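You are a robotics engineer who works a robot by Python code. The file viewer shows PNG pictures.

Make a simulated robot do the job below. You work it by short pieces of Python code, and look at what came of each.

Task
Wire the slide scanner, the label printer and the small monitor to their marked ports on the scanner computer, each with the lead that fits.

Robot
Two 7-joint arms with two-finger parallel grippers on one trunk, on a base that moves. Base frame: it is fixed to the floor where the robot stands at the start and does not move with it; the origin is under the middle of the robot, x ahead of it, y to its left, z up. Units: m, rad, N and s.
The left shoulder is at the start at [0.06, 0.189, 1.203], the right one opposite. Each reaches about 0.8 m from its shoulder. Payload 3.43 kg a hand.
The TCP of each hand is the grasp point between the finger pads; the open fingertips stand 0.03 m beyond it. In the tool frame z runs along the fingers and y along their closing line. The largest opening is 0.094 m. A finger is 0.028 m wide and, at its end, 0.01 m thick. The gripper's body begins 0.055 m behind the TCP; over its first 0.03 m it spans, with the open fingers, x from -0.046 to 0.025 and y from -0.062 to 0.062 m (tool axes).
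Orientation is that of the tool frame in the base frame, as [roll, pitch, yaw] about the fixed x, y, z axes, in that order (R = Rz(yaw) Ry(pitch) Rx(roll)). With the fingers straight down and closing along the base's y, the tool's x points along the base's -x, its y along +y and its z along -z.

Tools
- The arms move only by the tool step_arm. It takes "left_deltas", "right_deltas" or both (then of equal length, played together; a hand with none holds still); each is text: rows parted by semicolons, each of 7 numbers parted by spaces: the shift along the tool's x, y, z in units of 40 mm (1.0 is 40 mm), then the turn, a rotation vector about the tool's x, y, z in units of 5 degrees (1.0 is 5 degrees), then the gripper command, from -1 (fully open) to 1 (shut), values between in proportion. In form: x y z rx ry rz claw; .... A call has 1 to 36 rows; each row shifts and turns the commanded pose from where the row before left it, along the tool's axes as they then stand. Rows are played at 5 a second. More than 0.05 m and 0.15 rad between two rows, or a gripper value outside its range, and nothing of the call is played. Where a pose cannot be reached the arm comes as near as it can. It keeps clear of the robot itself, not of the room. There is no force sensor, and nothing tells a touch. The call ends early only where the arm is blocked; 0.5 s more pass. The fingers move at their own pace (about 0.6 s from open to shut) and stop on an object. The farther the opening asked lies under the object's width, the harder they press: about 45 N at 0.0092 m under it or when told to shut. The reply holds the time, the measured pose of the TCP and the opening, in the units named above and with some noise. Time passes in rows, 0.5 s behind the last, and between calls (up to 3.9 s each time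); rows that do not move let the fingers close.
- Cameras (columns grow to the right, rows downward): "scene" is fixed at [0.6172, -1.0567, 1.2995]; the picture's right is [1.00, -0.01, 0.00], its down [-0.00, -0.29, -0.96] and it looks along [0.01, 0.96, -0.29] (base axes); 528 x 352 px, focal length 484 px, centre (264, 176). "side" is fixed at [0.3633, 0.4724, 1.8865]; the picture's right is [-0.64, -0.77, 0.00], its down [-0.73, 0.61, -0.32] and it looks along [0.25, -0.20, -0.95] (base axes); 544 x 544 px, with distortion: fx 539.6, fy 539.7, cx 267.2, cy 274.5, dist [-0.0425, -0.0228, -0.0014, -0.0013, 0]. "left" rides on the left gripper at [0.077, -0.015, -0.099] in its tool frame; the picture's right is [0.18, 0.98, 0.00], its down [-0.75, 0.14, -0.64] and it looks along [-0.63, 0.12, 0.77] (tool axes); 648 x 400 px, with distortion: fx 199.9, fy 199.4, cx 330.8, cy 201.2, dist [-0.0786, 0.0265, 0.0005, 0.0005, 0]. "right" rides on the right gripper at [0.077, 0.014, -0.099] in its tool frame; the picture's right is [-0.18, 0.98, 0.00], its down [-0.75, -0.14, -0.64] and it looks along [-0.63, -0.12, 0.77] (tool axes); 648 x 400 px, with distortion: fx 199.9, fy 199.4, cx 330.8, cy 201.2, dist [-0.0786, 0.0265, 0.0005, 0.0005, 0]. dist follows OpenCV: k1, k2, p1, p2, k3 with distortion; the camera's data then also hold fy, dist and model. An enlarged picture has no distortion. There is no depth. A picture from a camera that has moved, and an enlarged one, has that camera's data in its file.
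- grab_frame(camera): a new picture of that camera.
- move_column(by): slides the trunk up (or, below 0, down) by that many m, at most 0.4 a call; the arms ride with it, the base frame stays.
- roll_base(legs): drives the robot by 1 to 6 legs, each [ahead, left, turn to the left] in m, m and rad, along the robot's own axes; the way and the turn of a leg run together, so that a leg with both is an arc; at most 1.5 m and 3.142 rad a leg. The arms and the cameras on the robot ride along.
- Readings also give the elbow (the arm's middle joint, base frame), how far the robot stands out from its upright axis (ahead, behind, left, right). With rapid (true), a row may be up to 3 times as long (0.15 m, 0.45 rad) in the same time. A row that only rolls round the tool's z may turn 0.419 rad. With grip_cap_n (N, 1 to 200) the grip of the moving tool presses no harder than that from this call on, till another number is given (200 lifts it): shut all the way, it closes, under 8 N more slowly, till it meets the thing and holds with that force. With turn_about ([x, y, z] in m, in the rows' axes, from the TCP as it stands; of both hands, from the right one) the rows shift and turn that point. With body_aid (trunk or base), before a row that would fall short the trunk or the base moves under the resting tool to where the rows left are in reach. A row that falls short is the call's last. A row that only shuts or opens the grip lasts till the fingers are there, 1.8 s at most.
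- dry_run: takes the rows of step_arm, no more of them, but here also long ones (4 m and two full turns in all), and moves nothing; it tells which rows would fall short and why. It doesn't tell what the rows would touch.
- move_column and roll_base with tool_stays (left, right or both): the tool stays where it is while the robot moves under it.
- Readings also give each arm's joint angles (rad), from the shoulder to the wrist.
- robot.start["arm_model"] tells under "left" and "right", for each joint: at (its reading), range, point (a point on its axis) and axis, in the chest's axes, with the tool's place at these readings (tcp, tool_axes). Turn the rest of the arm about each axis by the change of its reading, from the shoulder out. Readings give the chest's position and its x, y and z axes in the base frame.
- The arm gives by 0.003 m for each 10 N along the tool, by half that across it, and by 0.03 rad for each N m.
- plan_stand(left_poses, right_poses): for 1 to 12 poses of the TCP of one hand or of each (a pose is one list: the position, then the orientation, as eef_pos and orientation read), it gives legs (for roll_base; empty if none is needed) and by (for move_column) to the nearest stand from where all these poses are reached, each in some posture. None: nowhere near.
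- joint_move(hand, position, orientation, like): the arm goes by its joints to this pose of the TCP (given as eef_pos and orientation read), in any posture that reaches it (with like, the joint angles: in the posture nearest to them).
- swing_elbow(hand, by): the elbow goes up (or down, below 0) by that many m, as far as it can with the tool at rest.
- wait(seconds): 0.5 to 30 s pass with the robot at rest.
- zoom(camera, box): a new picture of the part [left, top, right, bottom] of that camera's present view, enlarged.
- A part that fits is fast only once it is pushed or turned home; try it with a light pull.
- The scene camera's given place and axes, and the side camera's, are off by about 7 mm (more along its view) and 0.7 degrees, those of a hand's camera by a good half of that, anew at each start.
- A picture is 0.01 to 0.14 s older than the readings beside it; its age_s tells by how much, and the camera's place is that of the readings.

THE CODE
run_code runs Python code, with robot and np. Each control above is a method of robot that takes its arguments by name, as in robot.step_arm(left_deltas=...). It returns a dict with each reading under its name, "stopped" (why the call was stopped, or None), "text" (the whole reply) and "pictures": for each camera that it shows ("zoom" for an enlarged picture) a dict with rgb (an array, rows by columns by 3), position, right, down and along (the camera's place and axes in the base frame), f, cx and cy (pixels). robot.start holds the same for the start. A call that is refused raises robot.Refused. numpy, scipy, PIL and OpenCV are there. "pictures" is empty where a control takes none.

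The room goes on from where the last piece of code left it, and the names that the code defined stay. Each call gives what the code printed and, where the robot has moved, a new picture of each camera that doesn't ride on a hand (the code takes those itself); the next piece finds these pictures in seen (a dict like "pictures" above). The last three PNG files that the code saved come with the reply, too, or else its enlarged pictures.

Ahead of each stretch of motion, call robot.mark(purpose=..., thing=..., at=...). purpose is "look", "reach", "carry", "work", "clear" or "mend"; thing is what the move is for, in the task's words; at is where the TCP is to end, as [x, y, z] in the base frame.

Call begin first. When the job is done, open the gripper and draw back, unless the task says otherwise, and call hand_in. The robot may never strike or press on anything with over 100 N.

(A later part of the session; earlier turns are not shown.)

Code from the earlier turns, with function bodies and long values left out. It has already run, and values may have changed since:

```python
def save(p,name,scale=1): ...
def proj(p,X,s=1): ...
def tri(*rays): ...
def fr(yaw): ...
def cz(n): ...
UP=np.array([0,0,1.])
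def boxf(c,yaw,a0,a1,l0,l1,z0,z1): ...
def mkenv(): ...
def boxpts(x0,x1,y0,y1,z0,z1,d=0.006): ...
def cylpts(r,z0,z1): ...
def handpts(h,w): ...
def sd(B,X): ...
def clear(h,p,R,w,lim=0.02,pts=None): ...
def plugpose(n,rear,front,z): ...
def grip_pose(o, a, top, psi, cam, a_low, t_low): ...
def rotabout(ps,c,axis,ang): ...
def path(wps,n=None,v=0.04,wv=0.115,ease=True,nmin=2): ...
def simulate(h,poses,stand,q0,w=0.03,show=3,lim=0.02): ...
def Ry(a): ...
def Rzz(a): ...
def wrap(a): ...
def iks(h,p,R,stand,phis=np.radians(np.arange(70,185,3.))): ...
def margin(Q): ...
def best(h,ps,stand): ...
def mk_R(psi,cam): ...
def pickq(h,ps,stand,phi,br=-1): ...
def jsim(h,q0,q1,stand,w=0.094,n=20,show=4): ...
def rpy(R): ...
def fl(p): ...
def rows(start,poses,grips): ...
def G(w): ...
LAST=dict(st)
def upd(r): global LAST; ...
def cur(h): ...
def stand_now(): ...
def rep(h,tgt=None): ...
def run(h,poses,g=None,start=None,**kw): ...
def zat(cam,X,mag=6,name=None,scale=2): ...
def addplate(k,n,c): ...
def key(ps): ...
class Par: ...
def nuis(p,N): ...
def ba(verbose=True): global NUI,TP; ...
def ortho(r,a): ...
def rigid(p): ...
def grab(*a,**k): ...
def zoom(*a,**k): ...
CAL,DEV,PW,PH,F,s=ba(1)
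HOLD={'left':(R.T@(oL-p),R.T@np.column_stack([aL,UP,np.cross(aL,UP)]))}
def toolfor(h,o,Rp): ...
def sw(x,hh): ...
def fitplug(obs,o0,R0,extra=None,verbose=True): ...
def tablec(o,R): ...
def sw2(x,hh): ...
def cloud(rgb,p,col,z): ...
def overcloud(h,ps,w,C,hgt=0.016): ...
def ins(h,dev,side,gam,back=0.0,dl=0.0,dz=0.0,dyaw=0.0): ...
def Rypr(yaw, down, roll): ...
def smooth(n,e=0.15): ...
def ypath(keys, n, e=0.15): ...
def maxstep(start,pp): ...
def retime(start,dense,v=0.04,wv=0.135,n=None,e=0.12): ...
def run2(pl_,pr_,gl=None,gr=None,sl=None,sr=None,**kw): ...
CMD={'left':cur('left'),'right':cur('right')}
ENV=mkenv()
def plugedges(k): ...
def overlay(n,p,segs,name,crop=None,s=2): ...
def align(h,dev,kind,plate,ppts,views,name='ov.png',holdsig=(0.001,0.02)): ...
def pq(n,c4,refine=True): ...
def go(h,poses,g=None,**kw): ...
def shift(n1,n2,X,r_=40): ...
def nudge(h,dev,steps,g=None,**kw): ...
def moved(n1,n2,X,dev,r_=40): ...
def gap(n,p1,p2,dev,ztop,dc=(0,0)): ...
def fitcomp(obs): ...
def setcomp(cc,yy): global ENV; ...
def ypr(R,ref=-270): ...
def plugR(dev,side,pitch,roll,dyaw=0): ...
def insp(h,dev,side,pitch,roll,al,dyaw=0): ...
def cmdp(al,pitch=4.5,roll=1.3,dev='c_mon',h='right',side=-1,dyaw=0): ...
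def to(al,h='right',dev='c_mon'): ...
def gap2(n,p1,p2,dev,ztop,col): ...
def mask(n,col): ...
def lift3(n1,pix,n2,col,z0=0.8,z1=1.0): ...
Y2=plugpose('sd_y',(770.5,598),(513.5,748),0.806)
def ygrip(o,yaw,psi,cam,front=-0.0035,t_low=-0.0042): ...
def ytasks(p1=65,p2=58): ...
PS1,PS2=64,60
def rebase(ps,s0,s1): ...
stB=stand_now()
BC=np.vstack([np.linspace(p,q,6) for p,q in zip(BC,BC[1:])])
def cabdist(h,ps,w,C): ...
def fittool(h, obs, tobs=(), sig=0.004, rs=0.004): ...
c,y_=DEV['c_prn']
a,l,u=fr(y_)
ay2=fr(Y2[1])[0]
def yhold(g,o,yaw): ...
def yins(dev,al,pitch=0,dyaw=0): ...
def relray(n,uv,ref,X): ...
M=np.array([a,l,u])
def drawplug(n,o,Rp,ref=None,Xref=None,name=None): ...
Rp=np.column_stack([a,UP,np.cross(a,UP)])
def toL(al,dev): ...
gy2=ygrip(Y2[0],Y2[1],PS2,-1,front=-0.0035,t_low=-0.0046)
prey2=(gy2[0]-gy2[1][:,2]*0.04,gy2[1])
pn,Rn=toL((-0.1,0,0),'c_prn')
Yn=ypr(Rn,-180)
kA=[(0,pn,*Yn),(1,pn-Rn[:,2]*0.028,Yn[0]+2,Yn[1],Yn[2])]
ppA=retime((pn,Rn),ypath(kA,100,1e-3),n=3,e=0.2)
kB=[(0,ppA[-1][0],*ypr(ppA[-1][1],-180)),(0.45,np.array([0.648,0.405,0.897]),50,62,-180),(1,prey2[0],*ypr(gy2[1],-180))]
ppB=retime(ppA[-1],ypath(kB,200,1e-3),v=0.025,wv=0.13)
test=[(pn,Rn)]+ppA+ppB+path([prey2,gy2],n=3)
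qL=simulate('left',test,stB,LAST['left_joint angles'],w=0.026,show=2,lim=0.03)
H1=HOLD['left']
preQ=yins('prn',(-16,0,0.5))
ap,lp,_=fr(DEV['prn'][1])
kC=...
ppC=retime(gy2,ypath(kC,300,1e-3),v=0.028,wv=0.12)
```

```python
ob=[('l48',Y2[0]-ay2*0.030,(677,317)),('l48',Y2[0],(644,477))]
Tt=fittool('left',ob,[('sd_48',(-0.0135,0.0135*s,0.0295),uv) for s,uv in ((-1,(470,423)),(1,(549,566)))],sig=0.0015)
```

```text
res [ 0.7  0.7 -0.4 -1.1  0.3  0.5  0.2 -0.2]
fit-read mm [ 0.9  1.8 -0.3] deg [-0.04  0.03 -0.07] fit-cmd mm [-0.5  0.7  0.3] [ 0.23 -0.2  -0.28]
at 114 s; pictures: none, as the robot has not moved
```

```python
CMD['left']=(Tt[0],CMD['left'][1])
pp=path([CMD['left'],(gy2[0]-gy2[1][:,2]*0.016,gy2[1]),gy2],n=5)
robot.mark(purpose='reach',thing='printer lead (yellow), second plug',at=fl(gy2[0]))
go('left',pp+[gy2,gy2],[G(0.026)]*6+[1],grip_cap_n=36)
zat('left',Y2[0]-ay2*0.015,5,'l49')
zat('side',np.array([0.604,0.46,0.81]),9,'sd_49')
HOLD['left']=yhold(gy2,Y2[0]-UP*0.0003,Y2[1])
preQ=yins('prn',(-17,0,0.3))
kC=[(0,gy2[0],*ypr(gy2[1],-180)),(0.1,gy2[0]-ay2*0.020+UP*0.012,78,60,-180),(0.4,np.array([0.515,0.412,0.868]),48,60,-180),(0.68,np.array([0.428,0.452,0.872]),27,60,-180),(0.88,preQ[0]-ap*0.016-lp*0.010+UP*0.001,16.5,60,-180),(1,preQ[0],*ypr(preQ[1],-180))]
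ppC=retime(gy2,ypath(kC,300,1e-3),v=0.024,wv=0.11); print(len(ppC),maxstep(gy2,ppC))
test=ppC+[yins('prn',(8,0,0))]
simulate('left',test,stB,LAST['left_joint angles'],w=0.011,show=3,lim=0.05)
for ps in ppC: 
    tip=ps[0]+ps[1]@(HOLD['left'][0]+HOLD['left'][1][:,0]*0.0095); print(np.round(tip,3),round(np.linalg.norm(BC-tip,axis=1).min()*1000),round(float(sd(ENV['printer'],tip[None])[0])*1000),end=' | ')
print(robot.dry_run(left_deltas=rows(CMD['left'],test,[1]*len(test)))['text'])
```

```text
left p=[0.6032 0.4434 0.8345] w=0.0106 q=[ 0.45  0.65  1.    1.43  1.07 -0.49 -0.12] err mm [ 0.9 -0.2  0.1] deg [ 0.14  0.01 -0.21] | stand [ 0.2489  0.0176 -0.003   1.1993] t 116.0 stopped None
16 (np.float64(0.02299218612045809), 0.10542190352119005)
0 [0.602 0.438 0.838] [ 0.44  0.64  0.99  1.44  1.07 -0.49 -0.12] err 0.000 0.000 jump 0.01
3 [0.569 0.415 0.859] [ 0.49  0.38  1.22  1.56  0.63 -0.54  0.02] err 0.000 0.000 jump 0.20
6 [0.513 0.412 0.868] [ 0.77  0.22  1.36  1.71  0.05 -0.67  0.01] err 0.000 0.000 jump 0.19
9 [0.449 0.434 0.872] [ 1.28  0.23  1.34  1.76 -0.54 -0.67 -0.19] err 0.000 0.000 jump 0.20
12 [0.414 0.491 0.871] [ 1.54  0.44  1.06  1.7  -1.11 -0.54 -0.09] err 0.000 0.000 jump 0.17
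15 [0.422 0.531 0.869] [ 1.53  0.6   0.85  1.64 -1.35 -0.51  0.1 ] err 0.000 0.000 jump 0.02
16 [0.447 0.538 0.869] [ 1.45  0.62  0.84  1.62 -1.31 -0.5   0.14] err 0.000 0.000 jump 0.08
closest {'fing-table': (4.7, 0), 'fing-printer': (-4.5, 16), 'body-printer': (14.2, 16)}
[0.609 0.477 0.809] 29 36 | [0.607 0.463 0.818] 23 50 | [0.598 0.456 0.826] 26 53 | [0.586 0.452 0.83 ] 31 54 | [0.572 0.448 0.834] 38 55 | [0.557 0.445 0.837] 47 54 | [0.54  0.442 0.839] 56 53 | [0.521 0.443 0.841] 67 47 | [0.501 0.448 0.842] 78 37 | [0.482 0.456 0.843] 89 26 | [0.466 0.467 0.843] 100 24 | [0.457 0.485 0.843] 108 26 | [0.452 0.505 0.843] 116 26 | [0.448 0.525 0.842] 126 24 | [0.455 0.539 0.841] 128 14 | [0.461 0.542 0.841] 125 7 | every row is in reach
at 116 s; pictures: scene, side, l49.png, sd_49.png
```

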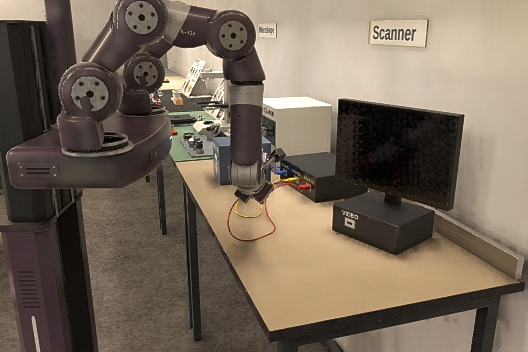

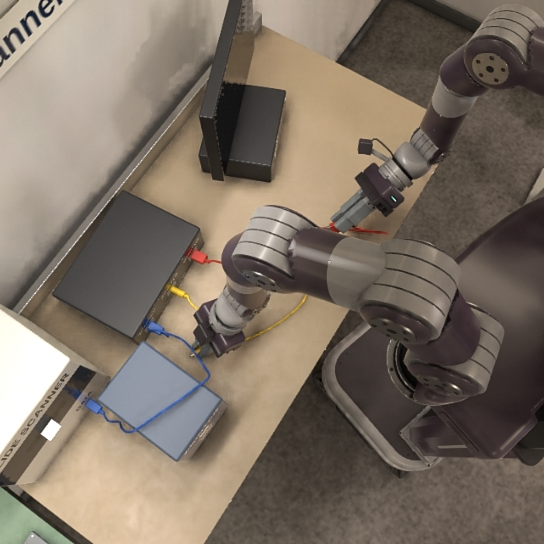

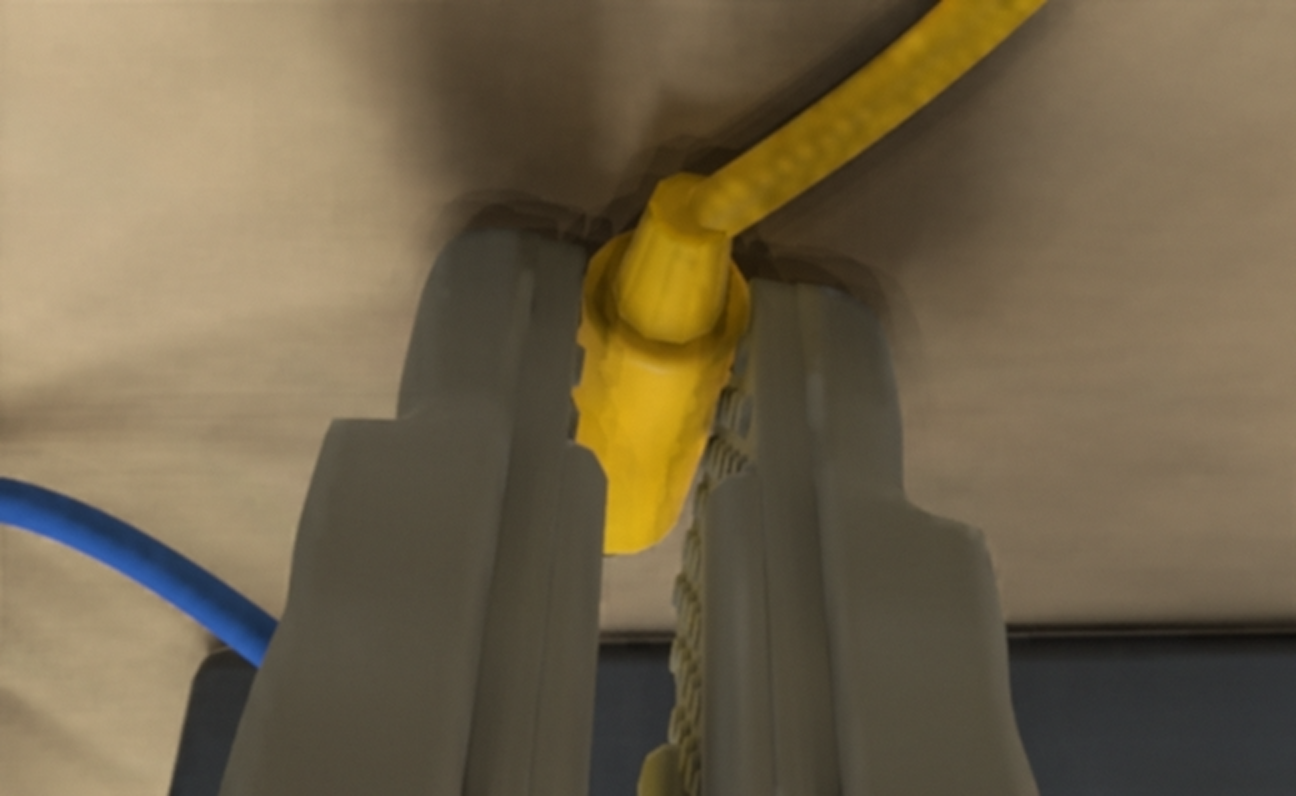

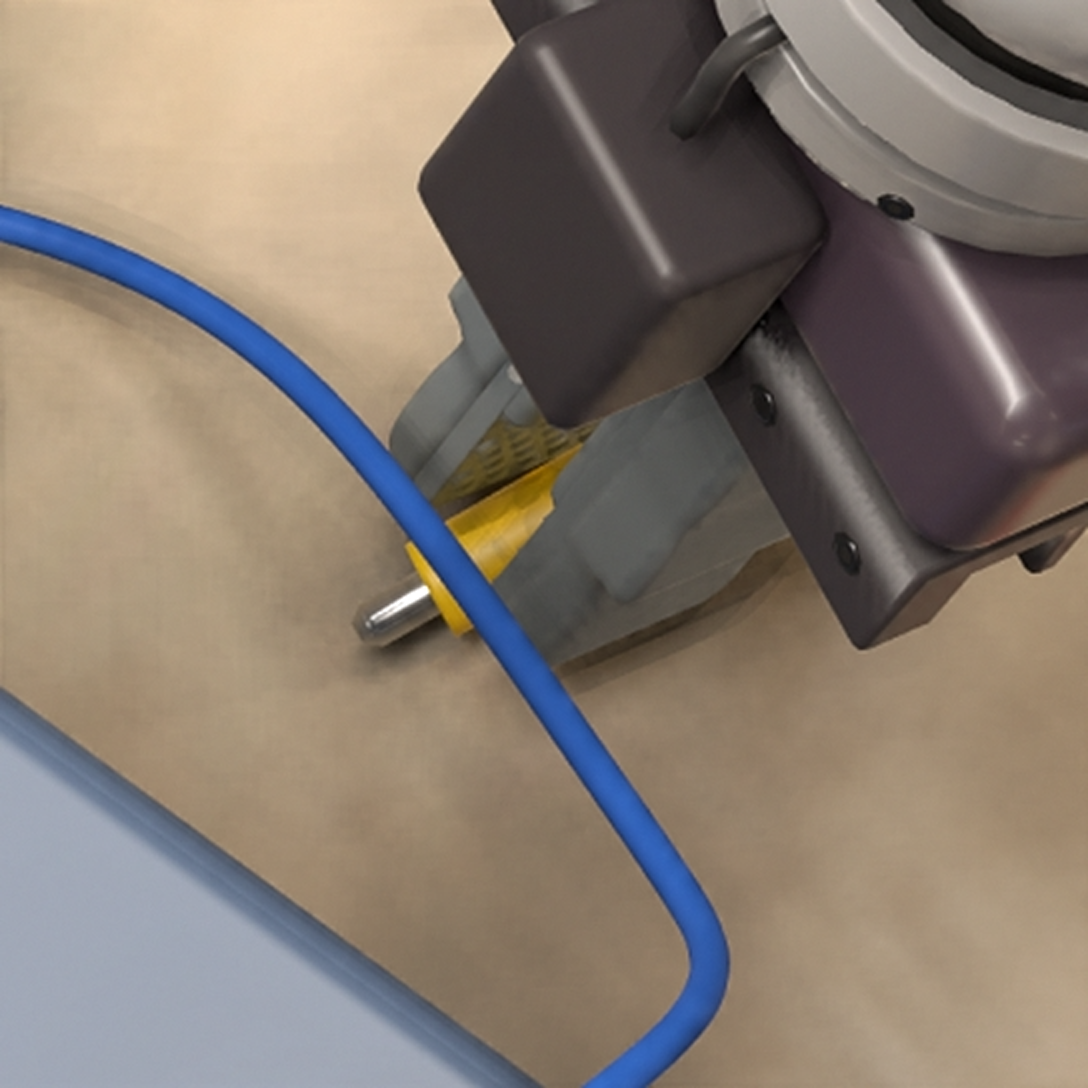

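```python
c,y_=DEV['prn']; a,l,u=fr(y_); M=np.array([a,l,u])
zat('side',c-a*0.018,9,'sd_p0'); zat('scene',c-a*0.018,14,'sc_p0')
print([np.round(proj(cz(n),c,2)) for n in ('sd_p0','sc_p0')], 'printer since start', moved('sd_prn','sd_p0',c+u*0.08,DEV['prn'],40))
robot.mark(purpose='carry',thing='printer lead (yellow) to the label printer LINK port',at=fl(yins('prn',(0,0,0))[0]))
go('left',ppC,1)
zat('left',c-a*0.016,5,'l50')
zat('scene',c-a*0.018,14,'sc_50')
zat('side',c-a*0.018,9,'sd_50')
```

```text
[array([404., 436.]), array([676., 352.])] printer since start (array([-64.86, 316.5 ]), 0.61)
left p=[0.424  0.5315 0.8692] w=0.0106 q=[ 1.52  0.54  0.94  1.6  -1.35 -0.51  0.1 ] err mm [ 1.6  0.  -0.2] deg [ 0.35 -0.05  0.07] | stand [ 0.2489  0.0176 -0.003   1.1984] t 119.6 stopped None
at 120 s; pictures: scene, side, l50.png, sc_50.png, sd_50.png
```

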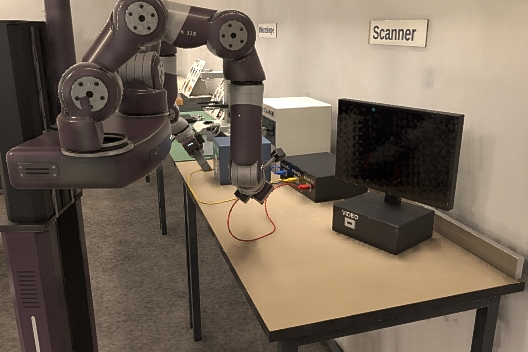

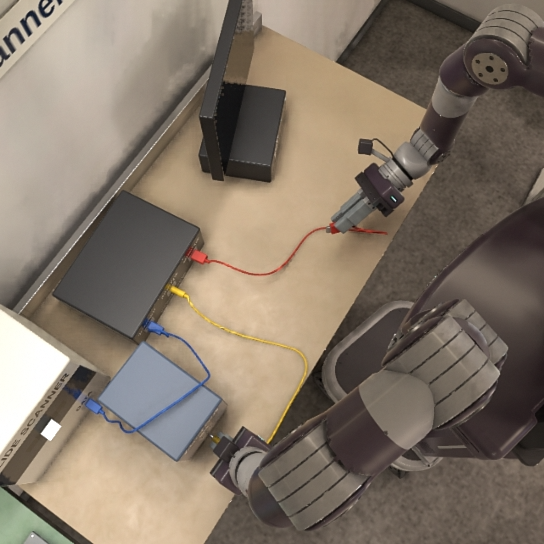

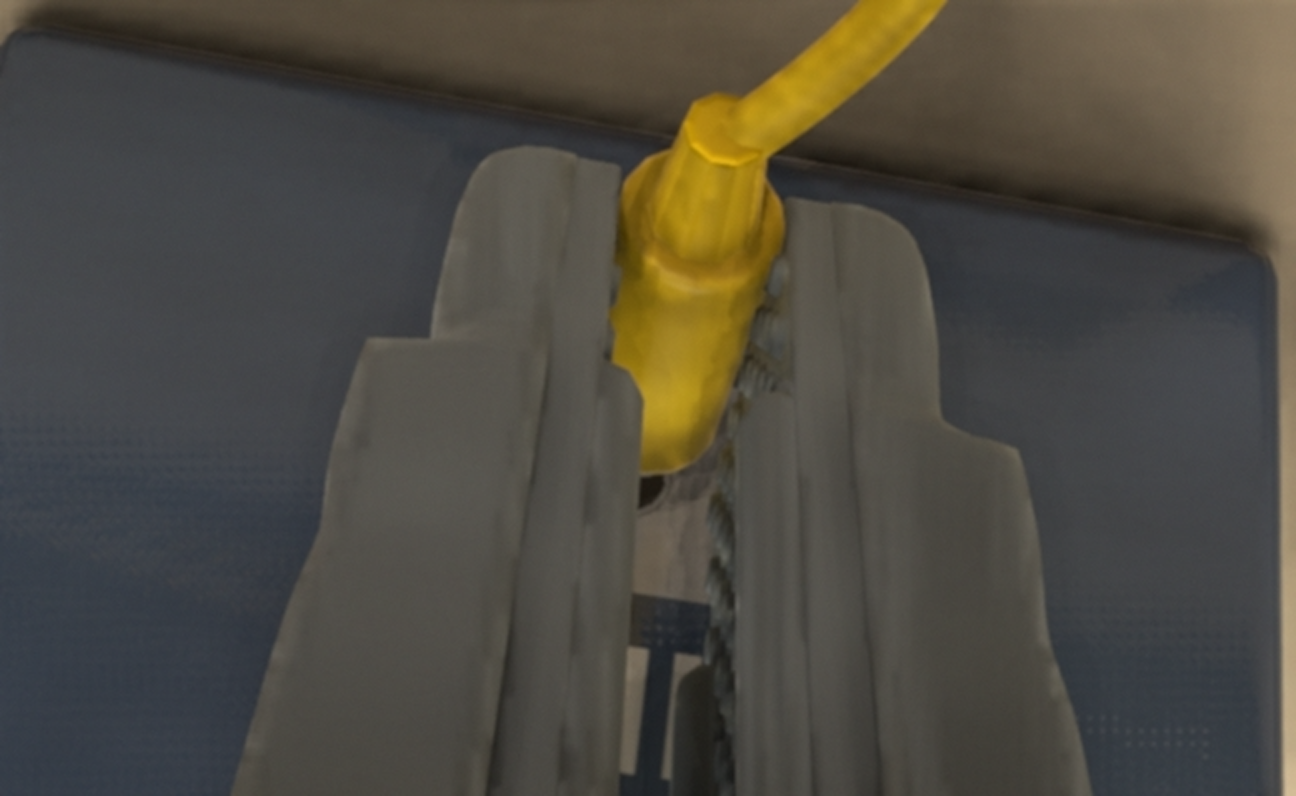

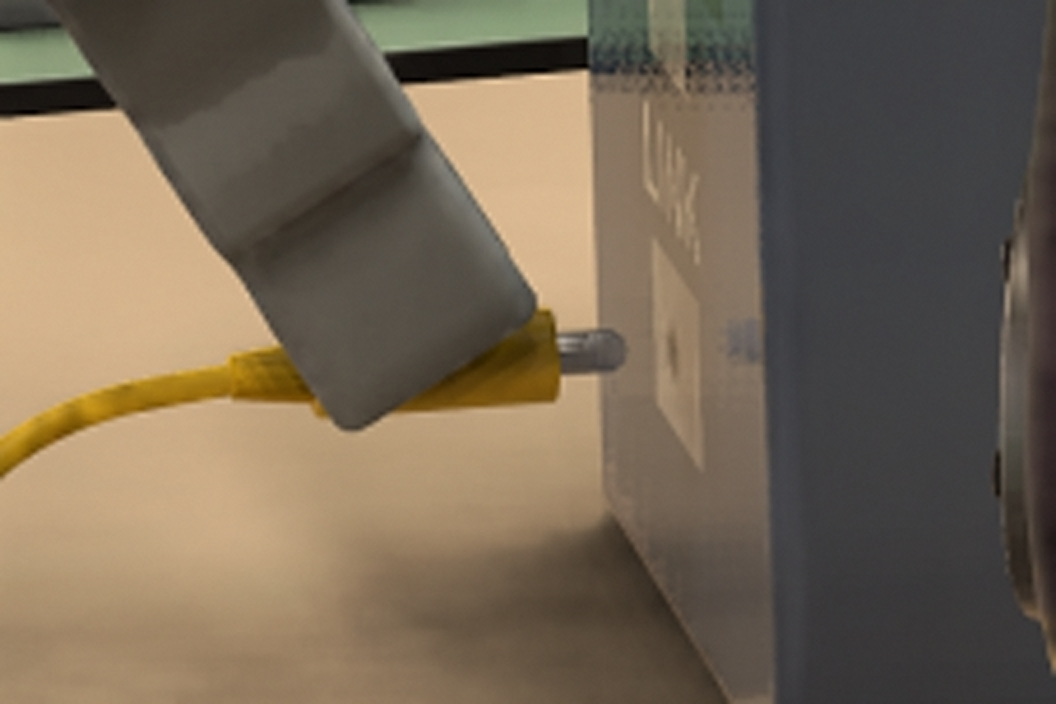

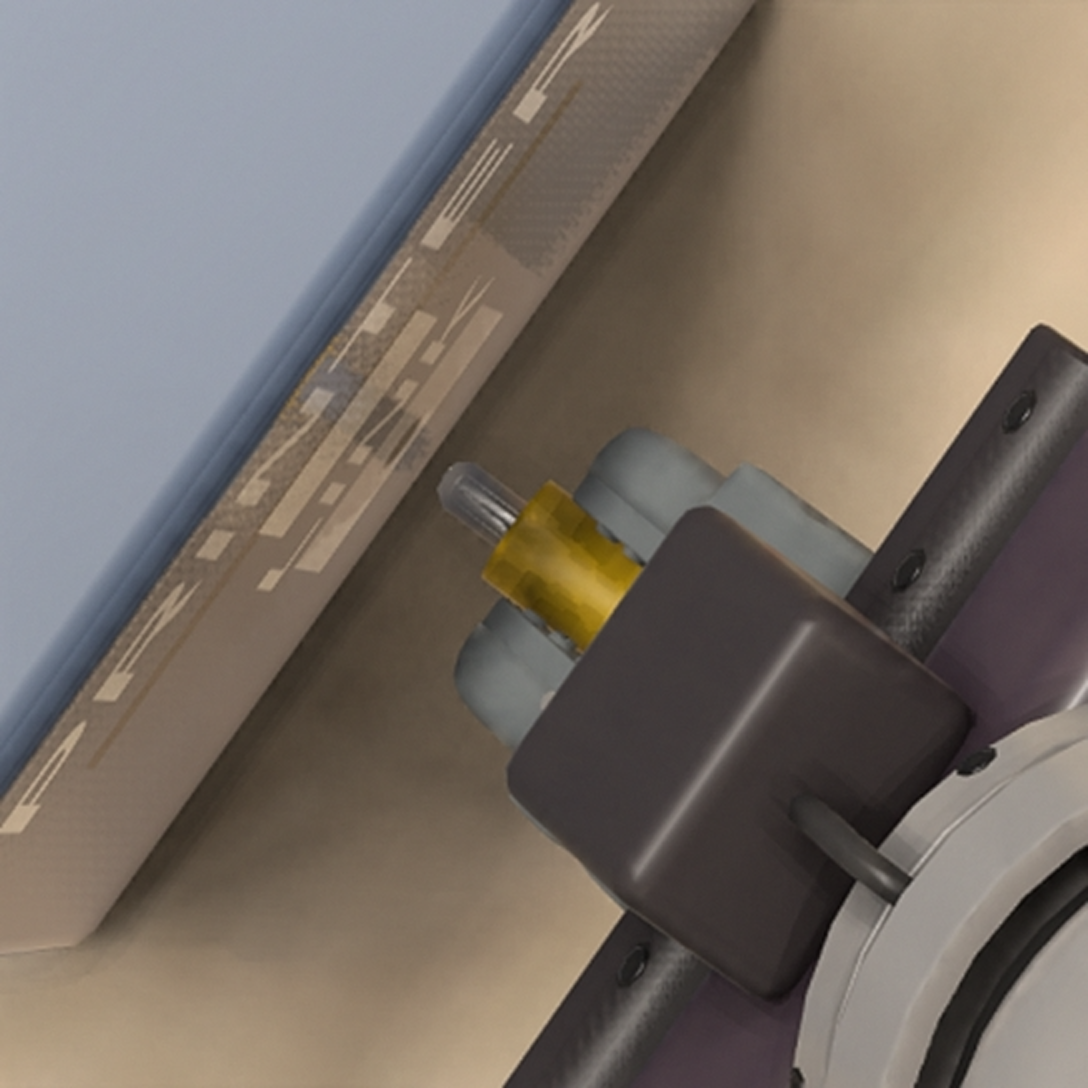

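```python
X,e=tri(relray('sd_50',(442,471),(399,441),c),relray('sc_50',(628,348),(677,353),c)); print('tip',M@(X-c)*1000,e)
X2,e=tri(relray('sd_50',(517,529),(399,441),c),relray('sc_50',(550,354),(677,353),c)); print('front',M@(X2-c)*1000,e)
o_=X-a*0.0095; Rp=np.column_stack([a,UP,np.cross(a,UP)])
save(np.hstack([drawplug('sd_50',o_,Rp,(399,441),c),drawplug('sc_50',o_,Rp,(677,353),c)]),'ov.png')
save(drawplug('l50',o_,Rp,(634,484),c),'ov2.png')
```

```text
tip [-5.9147 -0.2425  1.2144] [0.0003, 0.0003]
front [-15.7657  -0.1602   1.1523] [0.0002, 0.0002]
at 120 s; pictures: ov.png, ov2.png
```

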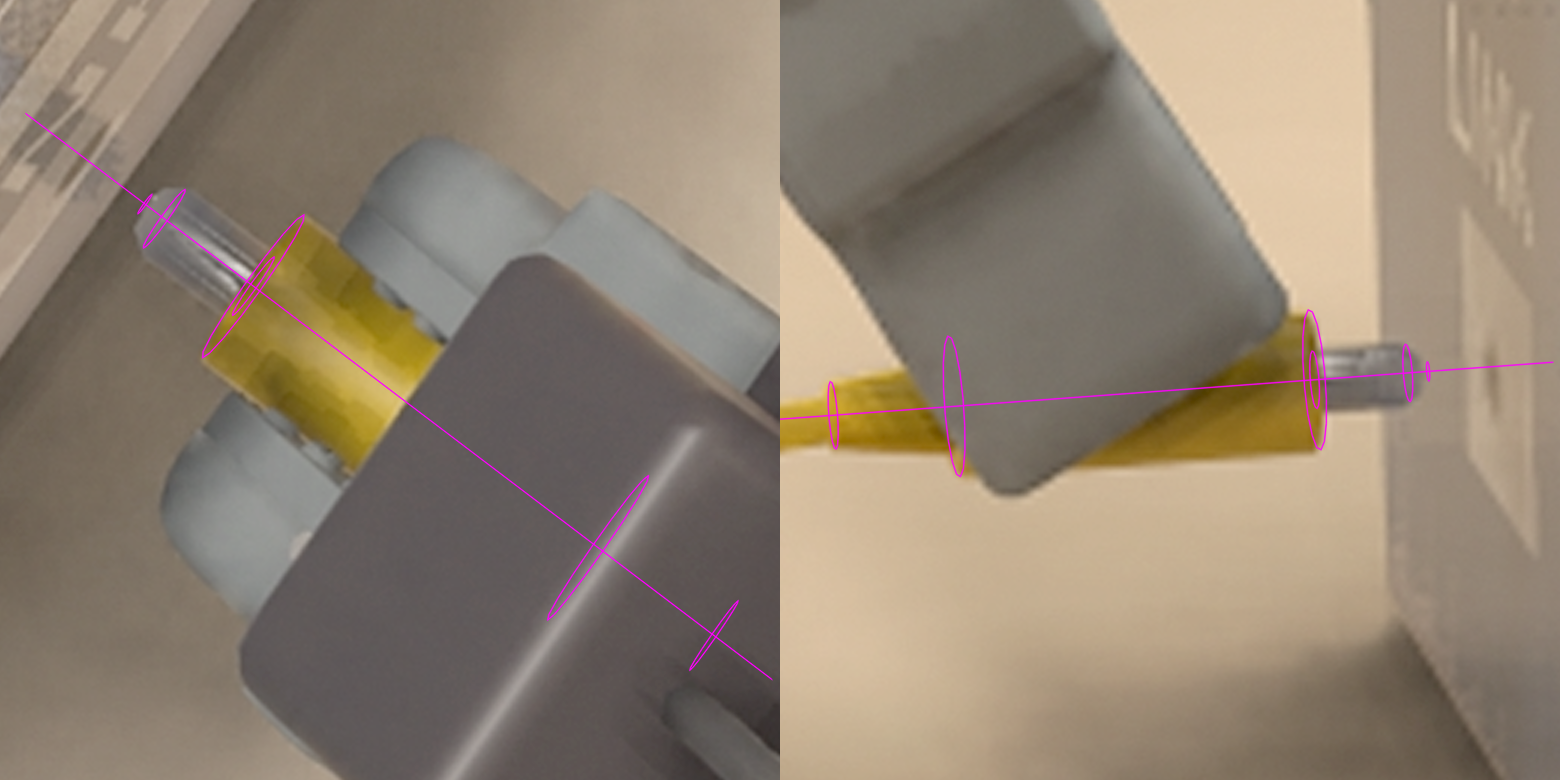

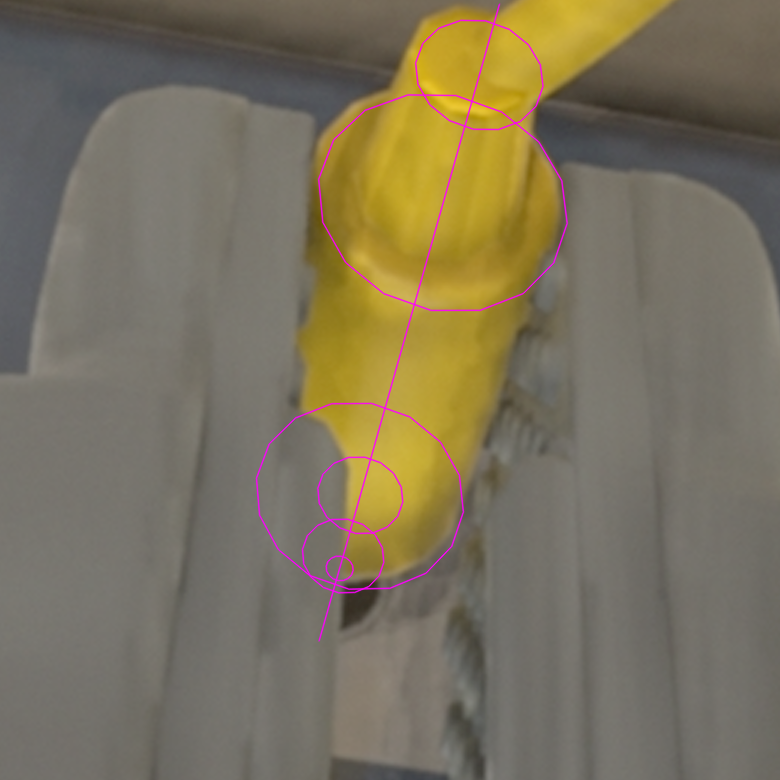

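```python
base_cmd=CMD['left']; base_al=np.array([-15.7,-0.2,1.0])
robot.mark(purpose='work',thing='printer lead (yellow): press home in the label printer LINK port',at=fl(toL((0,0,0),'prn')[0]))
go('left',[toL(v,'prn') for v in [(-12.5,0,0.2),(-9,0,0),(-5.5,0,0),(-2,0,0),(1,0,-0.1),(3.0,0,-0.3),(4.2,0,-0.4)]],1)
zat('scene',c-a*0.018,14,'sc_51')
zat('side',c-a*0.018,9,'sd_51')
print(M@(CMD['left'][0]-cur('left')[0])*1000)
print('printer',moved('sd_50','sd_51',c+l*0.032+u*0.082,DEV['prn'],30),moved('sd_50','sd_51',c-l*0.036+u*0.082,DEV['prn'],30))
```

```text
left p=[0.4402 0.536  0.8697] w=0.0106 q=[ 1.47  0.56  0.92  1.59 -1.34 -0.49  0.14] err mm [-1.4 -0.7  1.7] deg [ 0.24  0.39 -0.16] | stand [ 0.2488  0.0176 -0.003   1.1997] t 121.3 stopped None
[ 1.5609  0.3181 -1.721 ]
printer (array([ 0.05, -0.03]), 0.98) (array([ 0.04, -0.03]), 0.96)
at 121 s; pictures: scene, side, sc_51.png, sd_51.png
```

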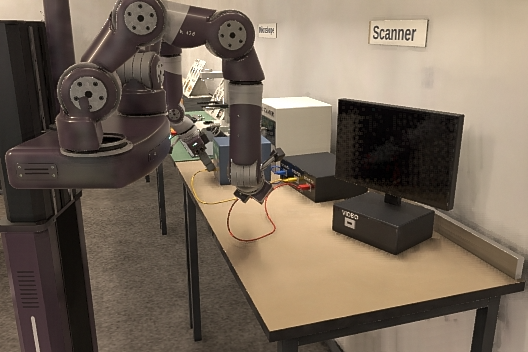

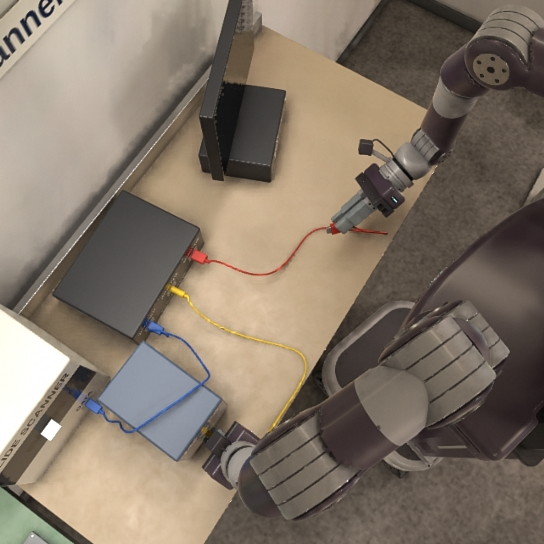

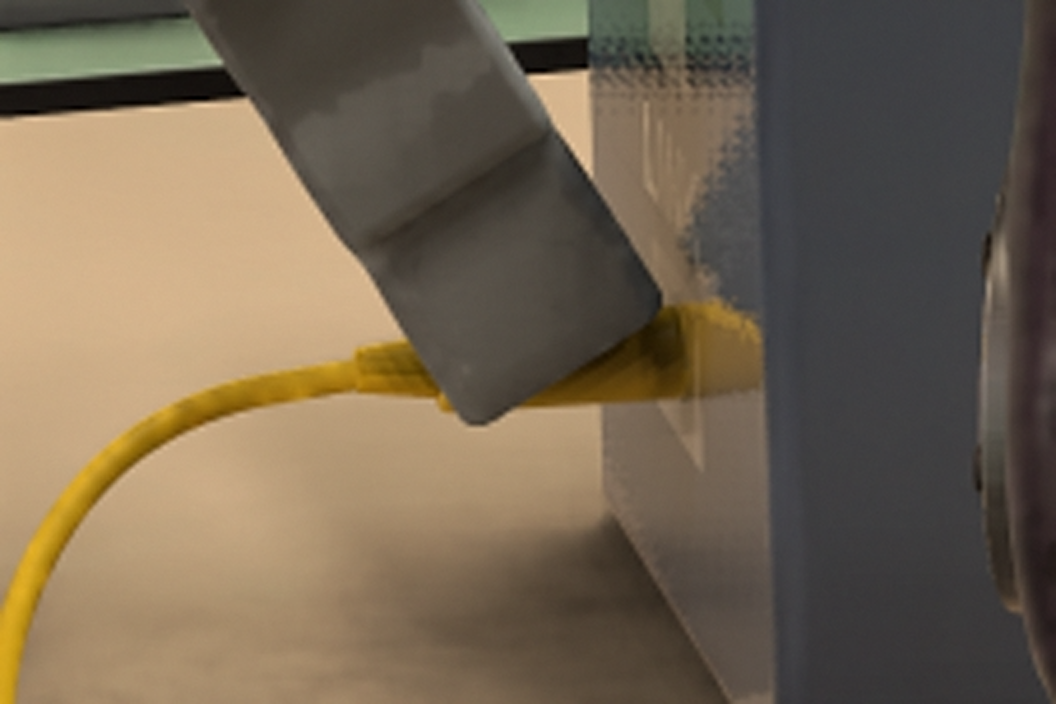

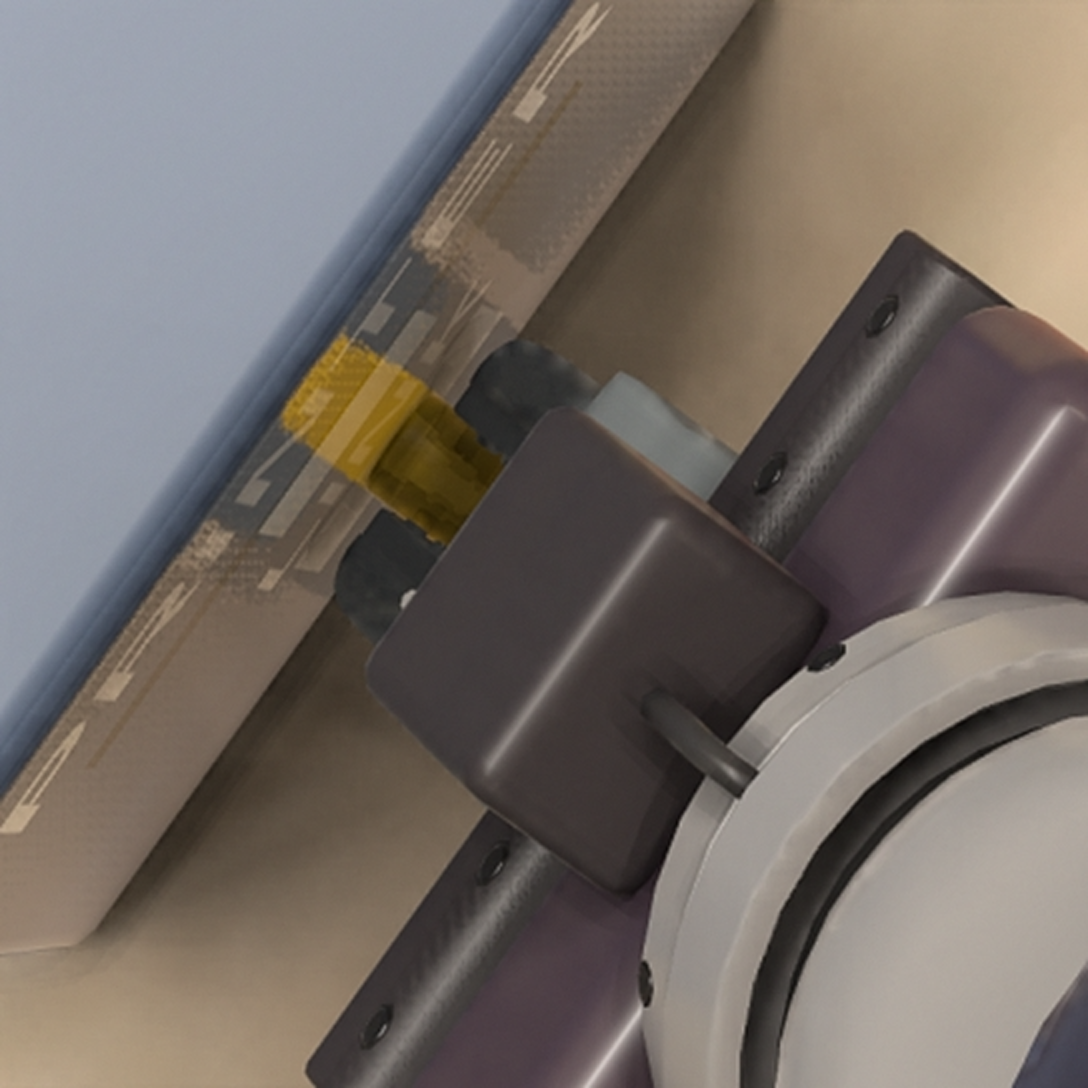

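```python
go('left',[toL(v,'prn') for v in [(1.8,0,-0.2),(-1.0,0,0),(-2.5,0,0.1)]],1)
zat('scene',c-a*0.018,14,'sc_52')
zat('side',c-a*0.018,9,'sd_52')
print(M@(CMD['left'][0]-cur('left')[0])*1000)
print('plug shift in scene mm',shift('sc_51','sc_52',c-a*0.038,18), 'side',moved('sd_51','sd_52',c-a*0.006+u*0.005,DEV['prn'],20))
print('printer',moved('sd_50','sd_52',c+l*0.032+u*0.082,DEV['prn'],30))
save(np.hstack([drawplug('sd_52',c,Rp,(399,441),c),drawplug('sc_52',c,Rp,(677,353),c)]),'ov.png')
```

```text
left p=[0.4397 0.5361 0.8694] w=0.0106 q=[ 1.48  0.56  0.92  1.59 -1.34 -0.51  0.13] err mm [4.6 1.1 0.9] deg [ 0.48 -0.37 -0.48] | stand [ 0.2491  0.0177 -0.003   1.1991] t 122.2 stopped None
[-4.6808  0.0945 -0.921 ]
plug shift in scene mm (array([0.  , 0.28]), 0.98) side (array([-0.05, -0.01]), 0.95)
printer (array([ 0.06, -0.03]), 0.98)
at 122 s; pictures: scene, side, sc_52.png, sd_52.png, ov.png
```

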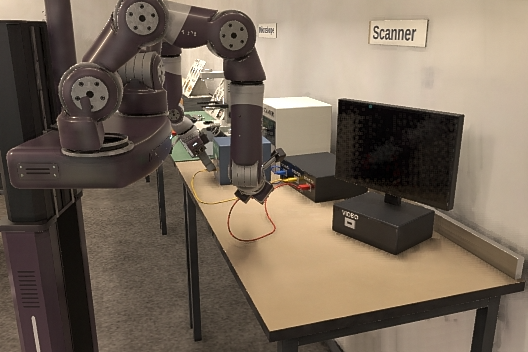

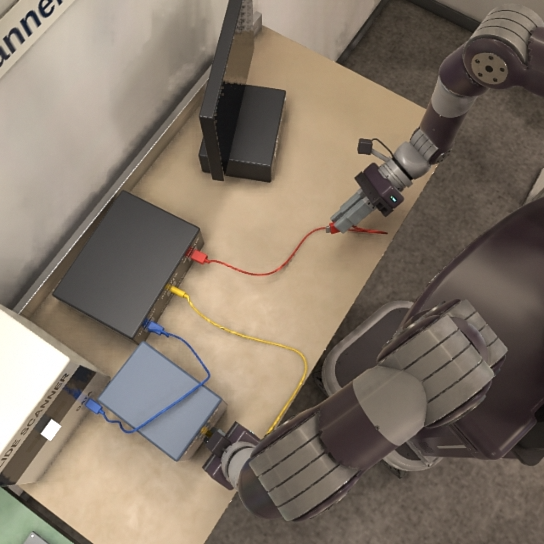

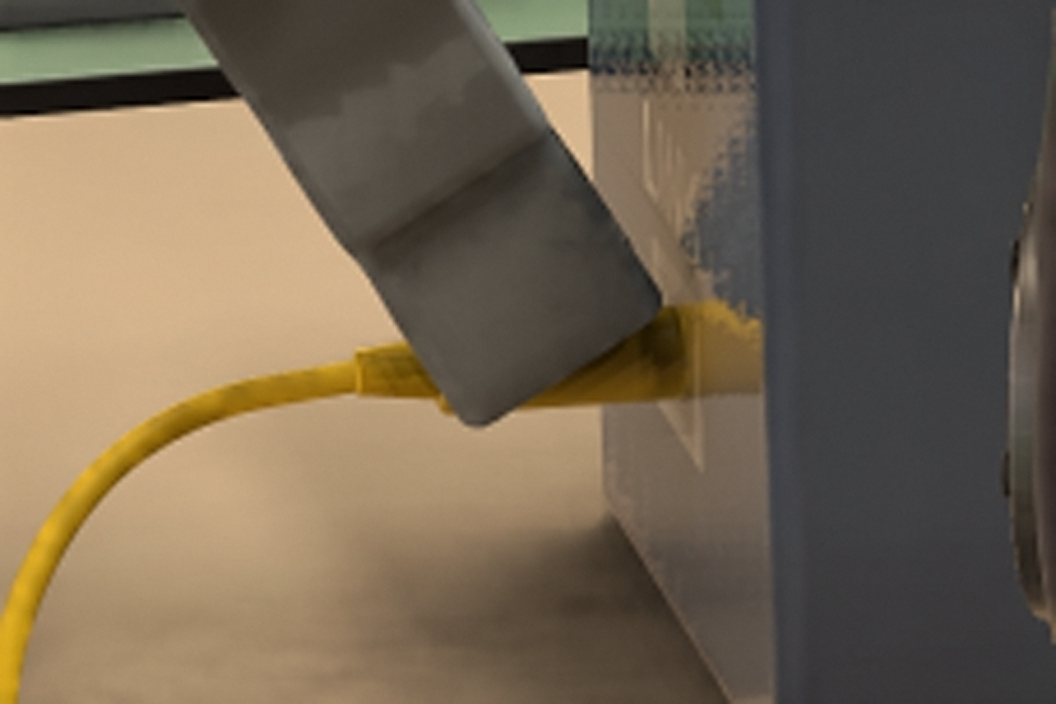

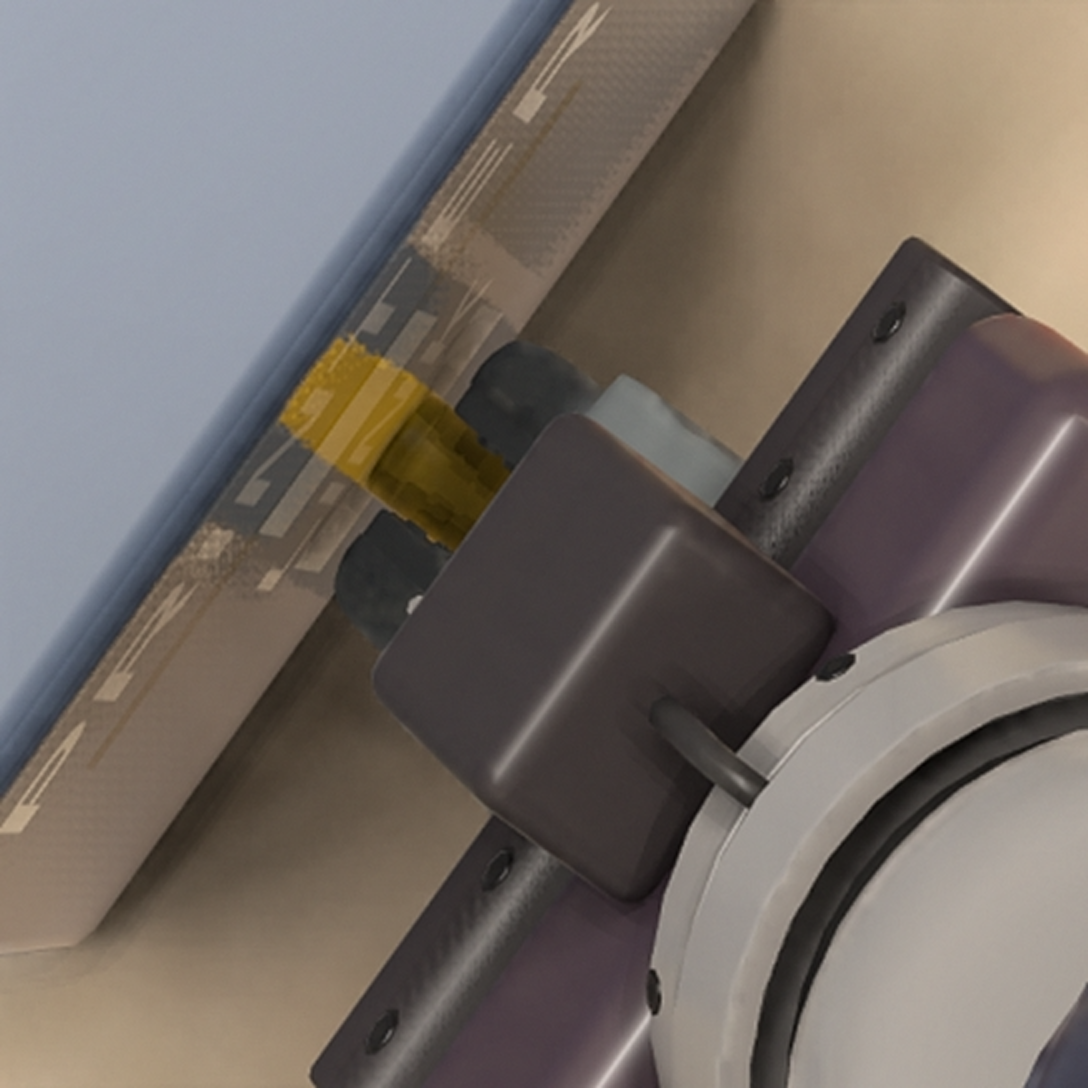

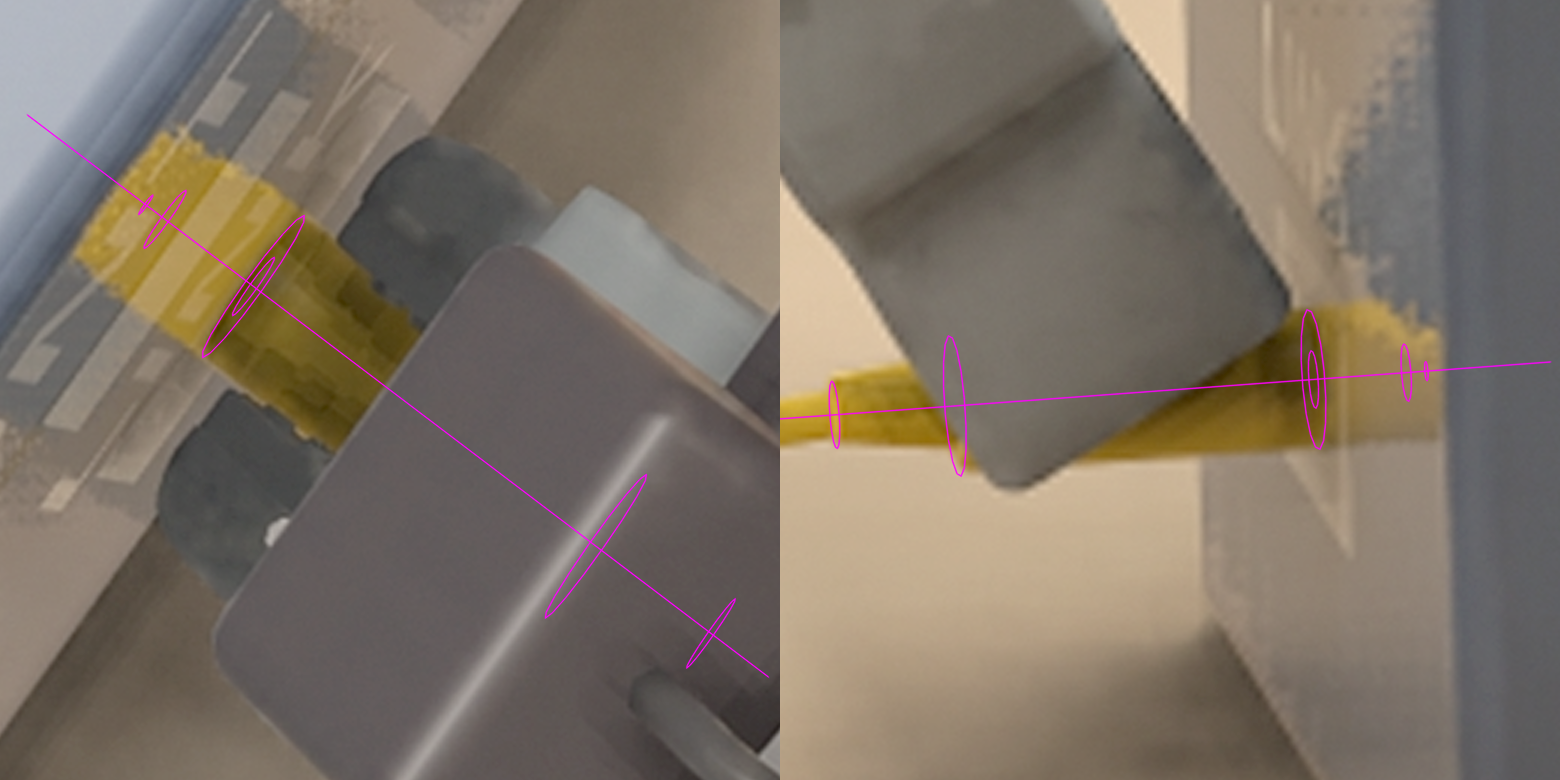

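```python
pn,Rn=toL((-0.1,0,0),'prn'); 
cP,aP=c.copy(),a.copy()
c,y_=DEV['mon']; a,l,u=fr(y_); M=np.array([a,l,u])
zat('side',c-a*0.014,10,'sd_m0'); zat('scene',c-a*0.014,12,'sc_m0')
preV=insp('right',DEV['mon'],-1,4.5,1.3,(-22,0,9)); Yv=ypr(preV[1]); print(preV[0],Yv)
sR=CMD['right']
kR=[(0,sR[0],*ypr(sR[1],-325)),(0.45,np.array([0.70,0.01,0.905]),79,18,-297),(0.8,preV[0]-a*0.035+UP*0.014,75.5,8,-275),(1,preV[0],*Yv)]
pR=retime(sR,ypath(kR,200,1e-3),v=0.025,wv=0.12); print(len(pR),maxstep(sR,pR))
test=pR+[insp('right',DEV['mon'],-1,4.5,1.3,(-11,0,0.6)),insp('right',DEV['mon'],-1,4.5,1.3,(5,0,0.4))]
simulate('right',test,stB,LAST['right_joint angles'],w=0.011,show=2,lim=0.03)
print(robot.dry_run(right_deltas=rows(CMD['right'],test,[1]*len(test)))['text'])
endL=(pn-Rn[:,2]*0.11,Rn); pL=path([(pn,Rn),endL],n=6)
simulate('left',pL,stB,LAST['left_joint angles'],w=0.03,show=2,lim=0.03)
print(robot.dry_run(left_deltas=rows(CMD['left'],pL,[1]*len(pL)))['text'])
```

```text
[0.8104 0.005  0.8528] (np.float64(74.84988843196327), np.float64(4.416819427265506), np.float64(-268.69923565450426))
12 (np.float64(0.024150745156672135), 0.11593540785864019)
0 [0.611 0.07  0.925] [-0.22  0.68  0.86  1.61 -1.25 -1.06 -2.5 ] err 0.000 0.000 jump 0.06
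2 [0.647 0.041 0.919] [-0.09  0.8   0.79  1.53 -1.35 -1.13 -2.28] err 0.000 0.000 jump 0.12
4 [0.686 0.017 0.909] [ 0.    0.96  0.69  1.41 -1.43 -1.21 -2.02] err 0.000 0.000 jump 0.13
6 [ 0.728 -0.002  0.895] [ 0.06  1.15  0.58  1.24 -1.47 -1.29 -1.73] err 0.000 0.000 jump 0.15
8 [ 0.769 -0.016  0.874] [ 0.1   1.38  0.43  1.03 -1.48 -1.36 -1.42] err 0.000 0.000 jump 0.16
10 [ 0.806 -0.002  0.855] [ 0.06  1.65  0.26  0.79 -1.43 -1.4  -1.12] err 0.000 0.000 jump 0.13
12 [0.819 0.012 0.844] [ 0.03  1.78  0.17  0.66 -1.41 -1.39 -1.02] err 0.000 0.000 jump 0.09
13 [0.831 0.022 0.844] [ 0.01  1.86  0.09  0.57 -1.4  -1.36 -0.95] err 0.000 0.000 jump 0.09
closest {'body-table': (2.0, 13), 'wrist-table': (15.1, 13), 'cam-table': (15.2, 13), 'wj-table': (8.0, 13), 'arm-table': (9.9, 13), 'fing-monbase': (-2.1, 13), 'fing-table': (23.2, 13)}
every row is in reach
0 [0.432 0.534 0.877] [ 1.5   0.55  0.89  1.62 -1.38 -0.5   0.17] err 0.000 0.000 jump 0.04
2 [0.411 0.529 0.916] [ 1.57  0.45  0.81  1.76 -1.51 -0.5   0.23] err 0.000 0.000 jump 0.07
4 [0.389 0.523 0.955] [ 1.64  0.37  0.71  1.9  -1.67 -0.51  0.33] err 0.000 0.000 jump 0.08
5 [0.384 0.522 0.964] [ 1.66  0.35  0.68  1.93 -1.71 -0.52  0.36] err 0.000 0.000 jump 0.04
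closest {'fing-printer': (10.1, 0)}
every row is in reach
at 122 s; pictures: scene, side, sd_m0.png, sc_m0.png
```

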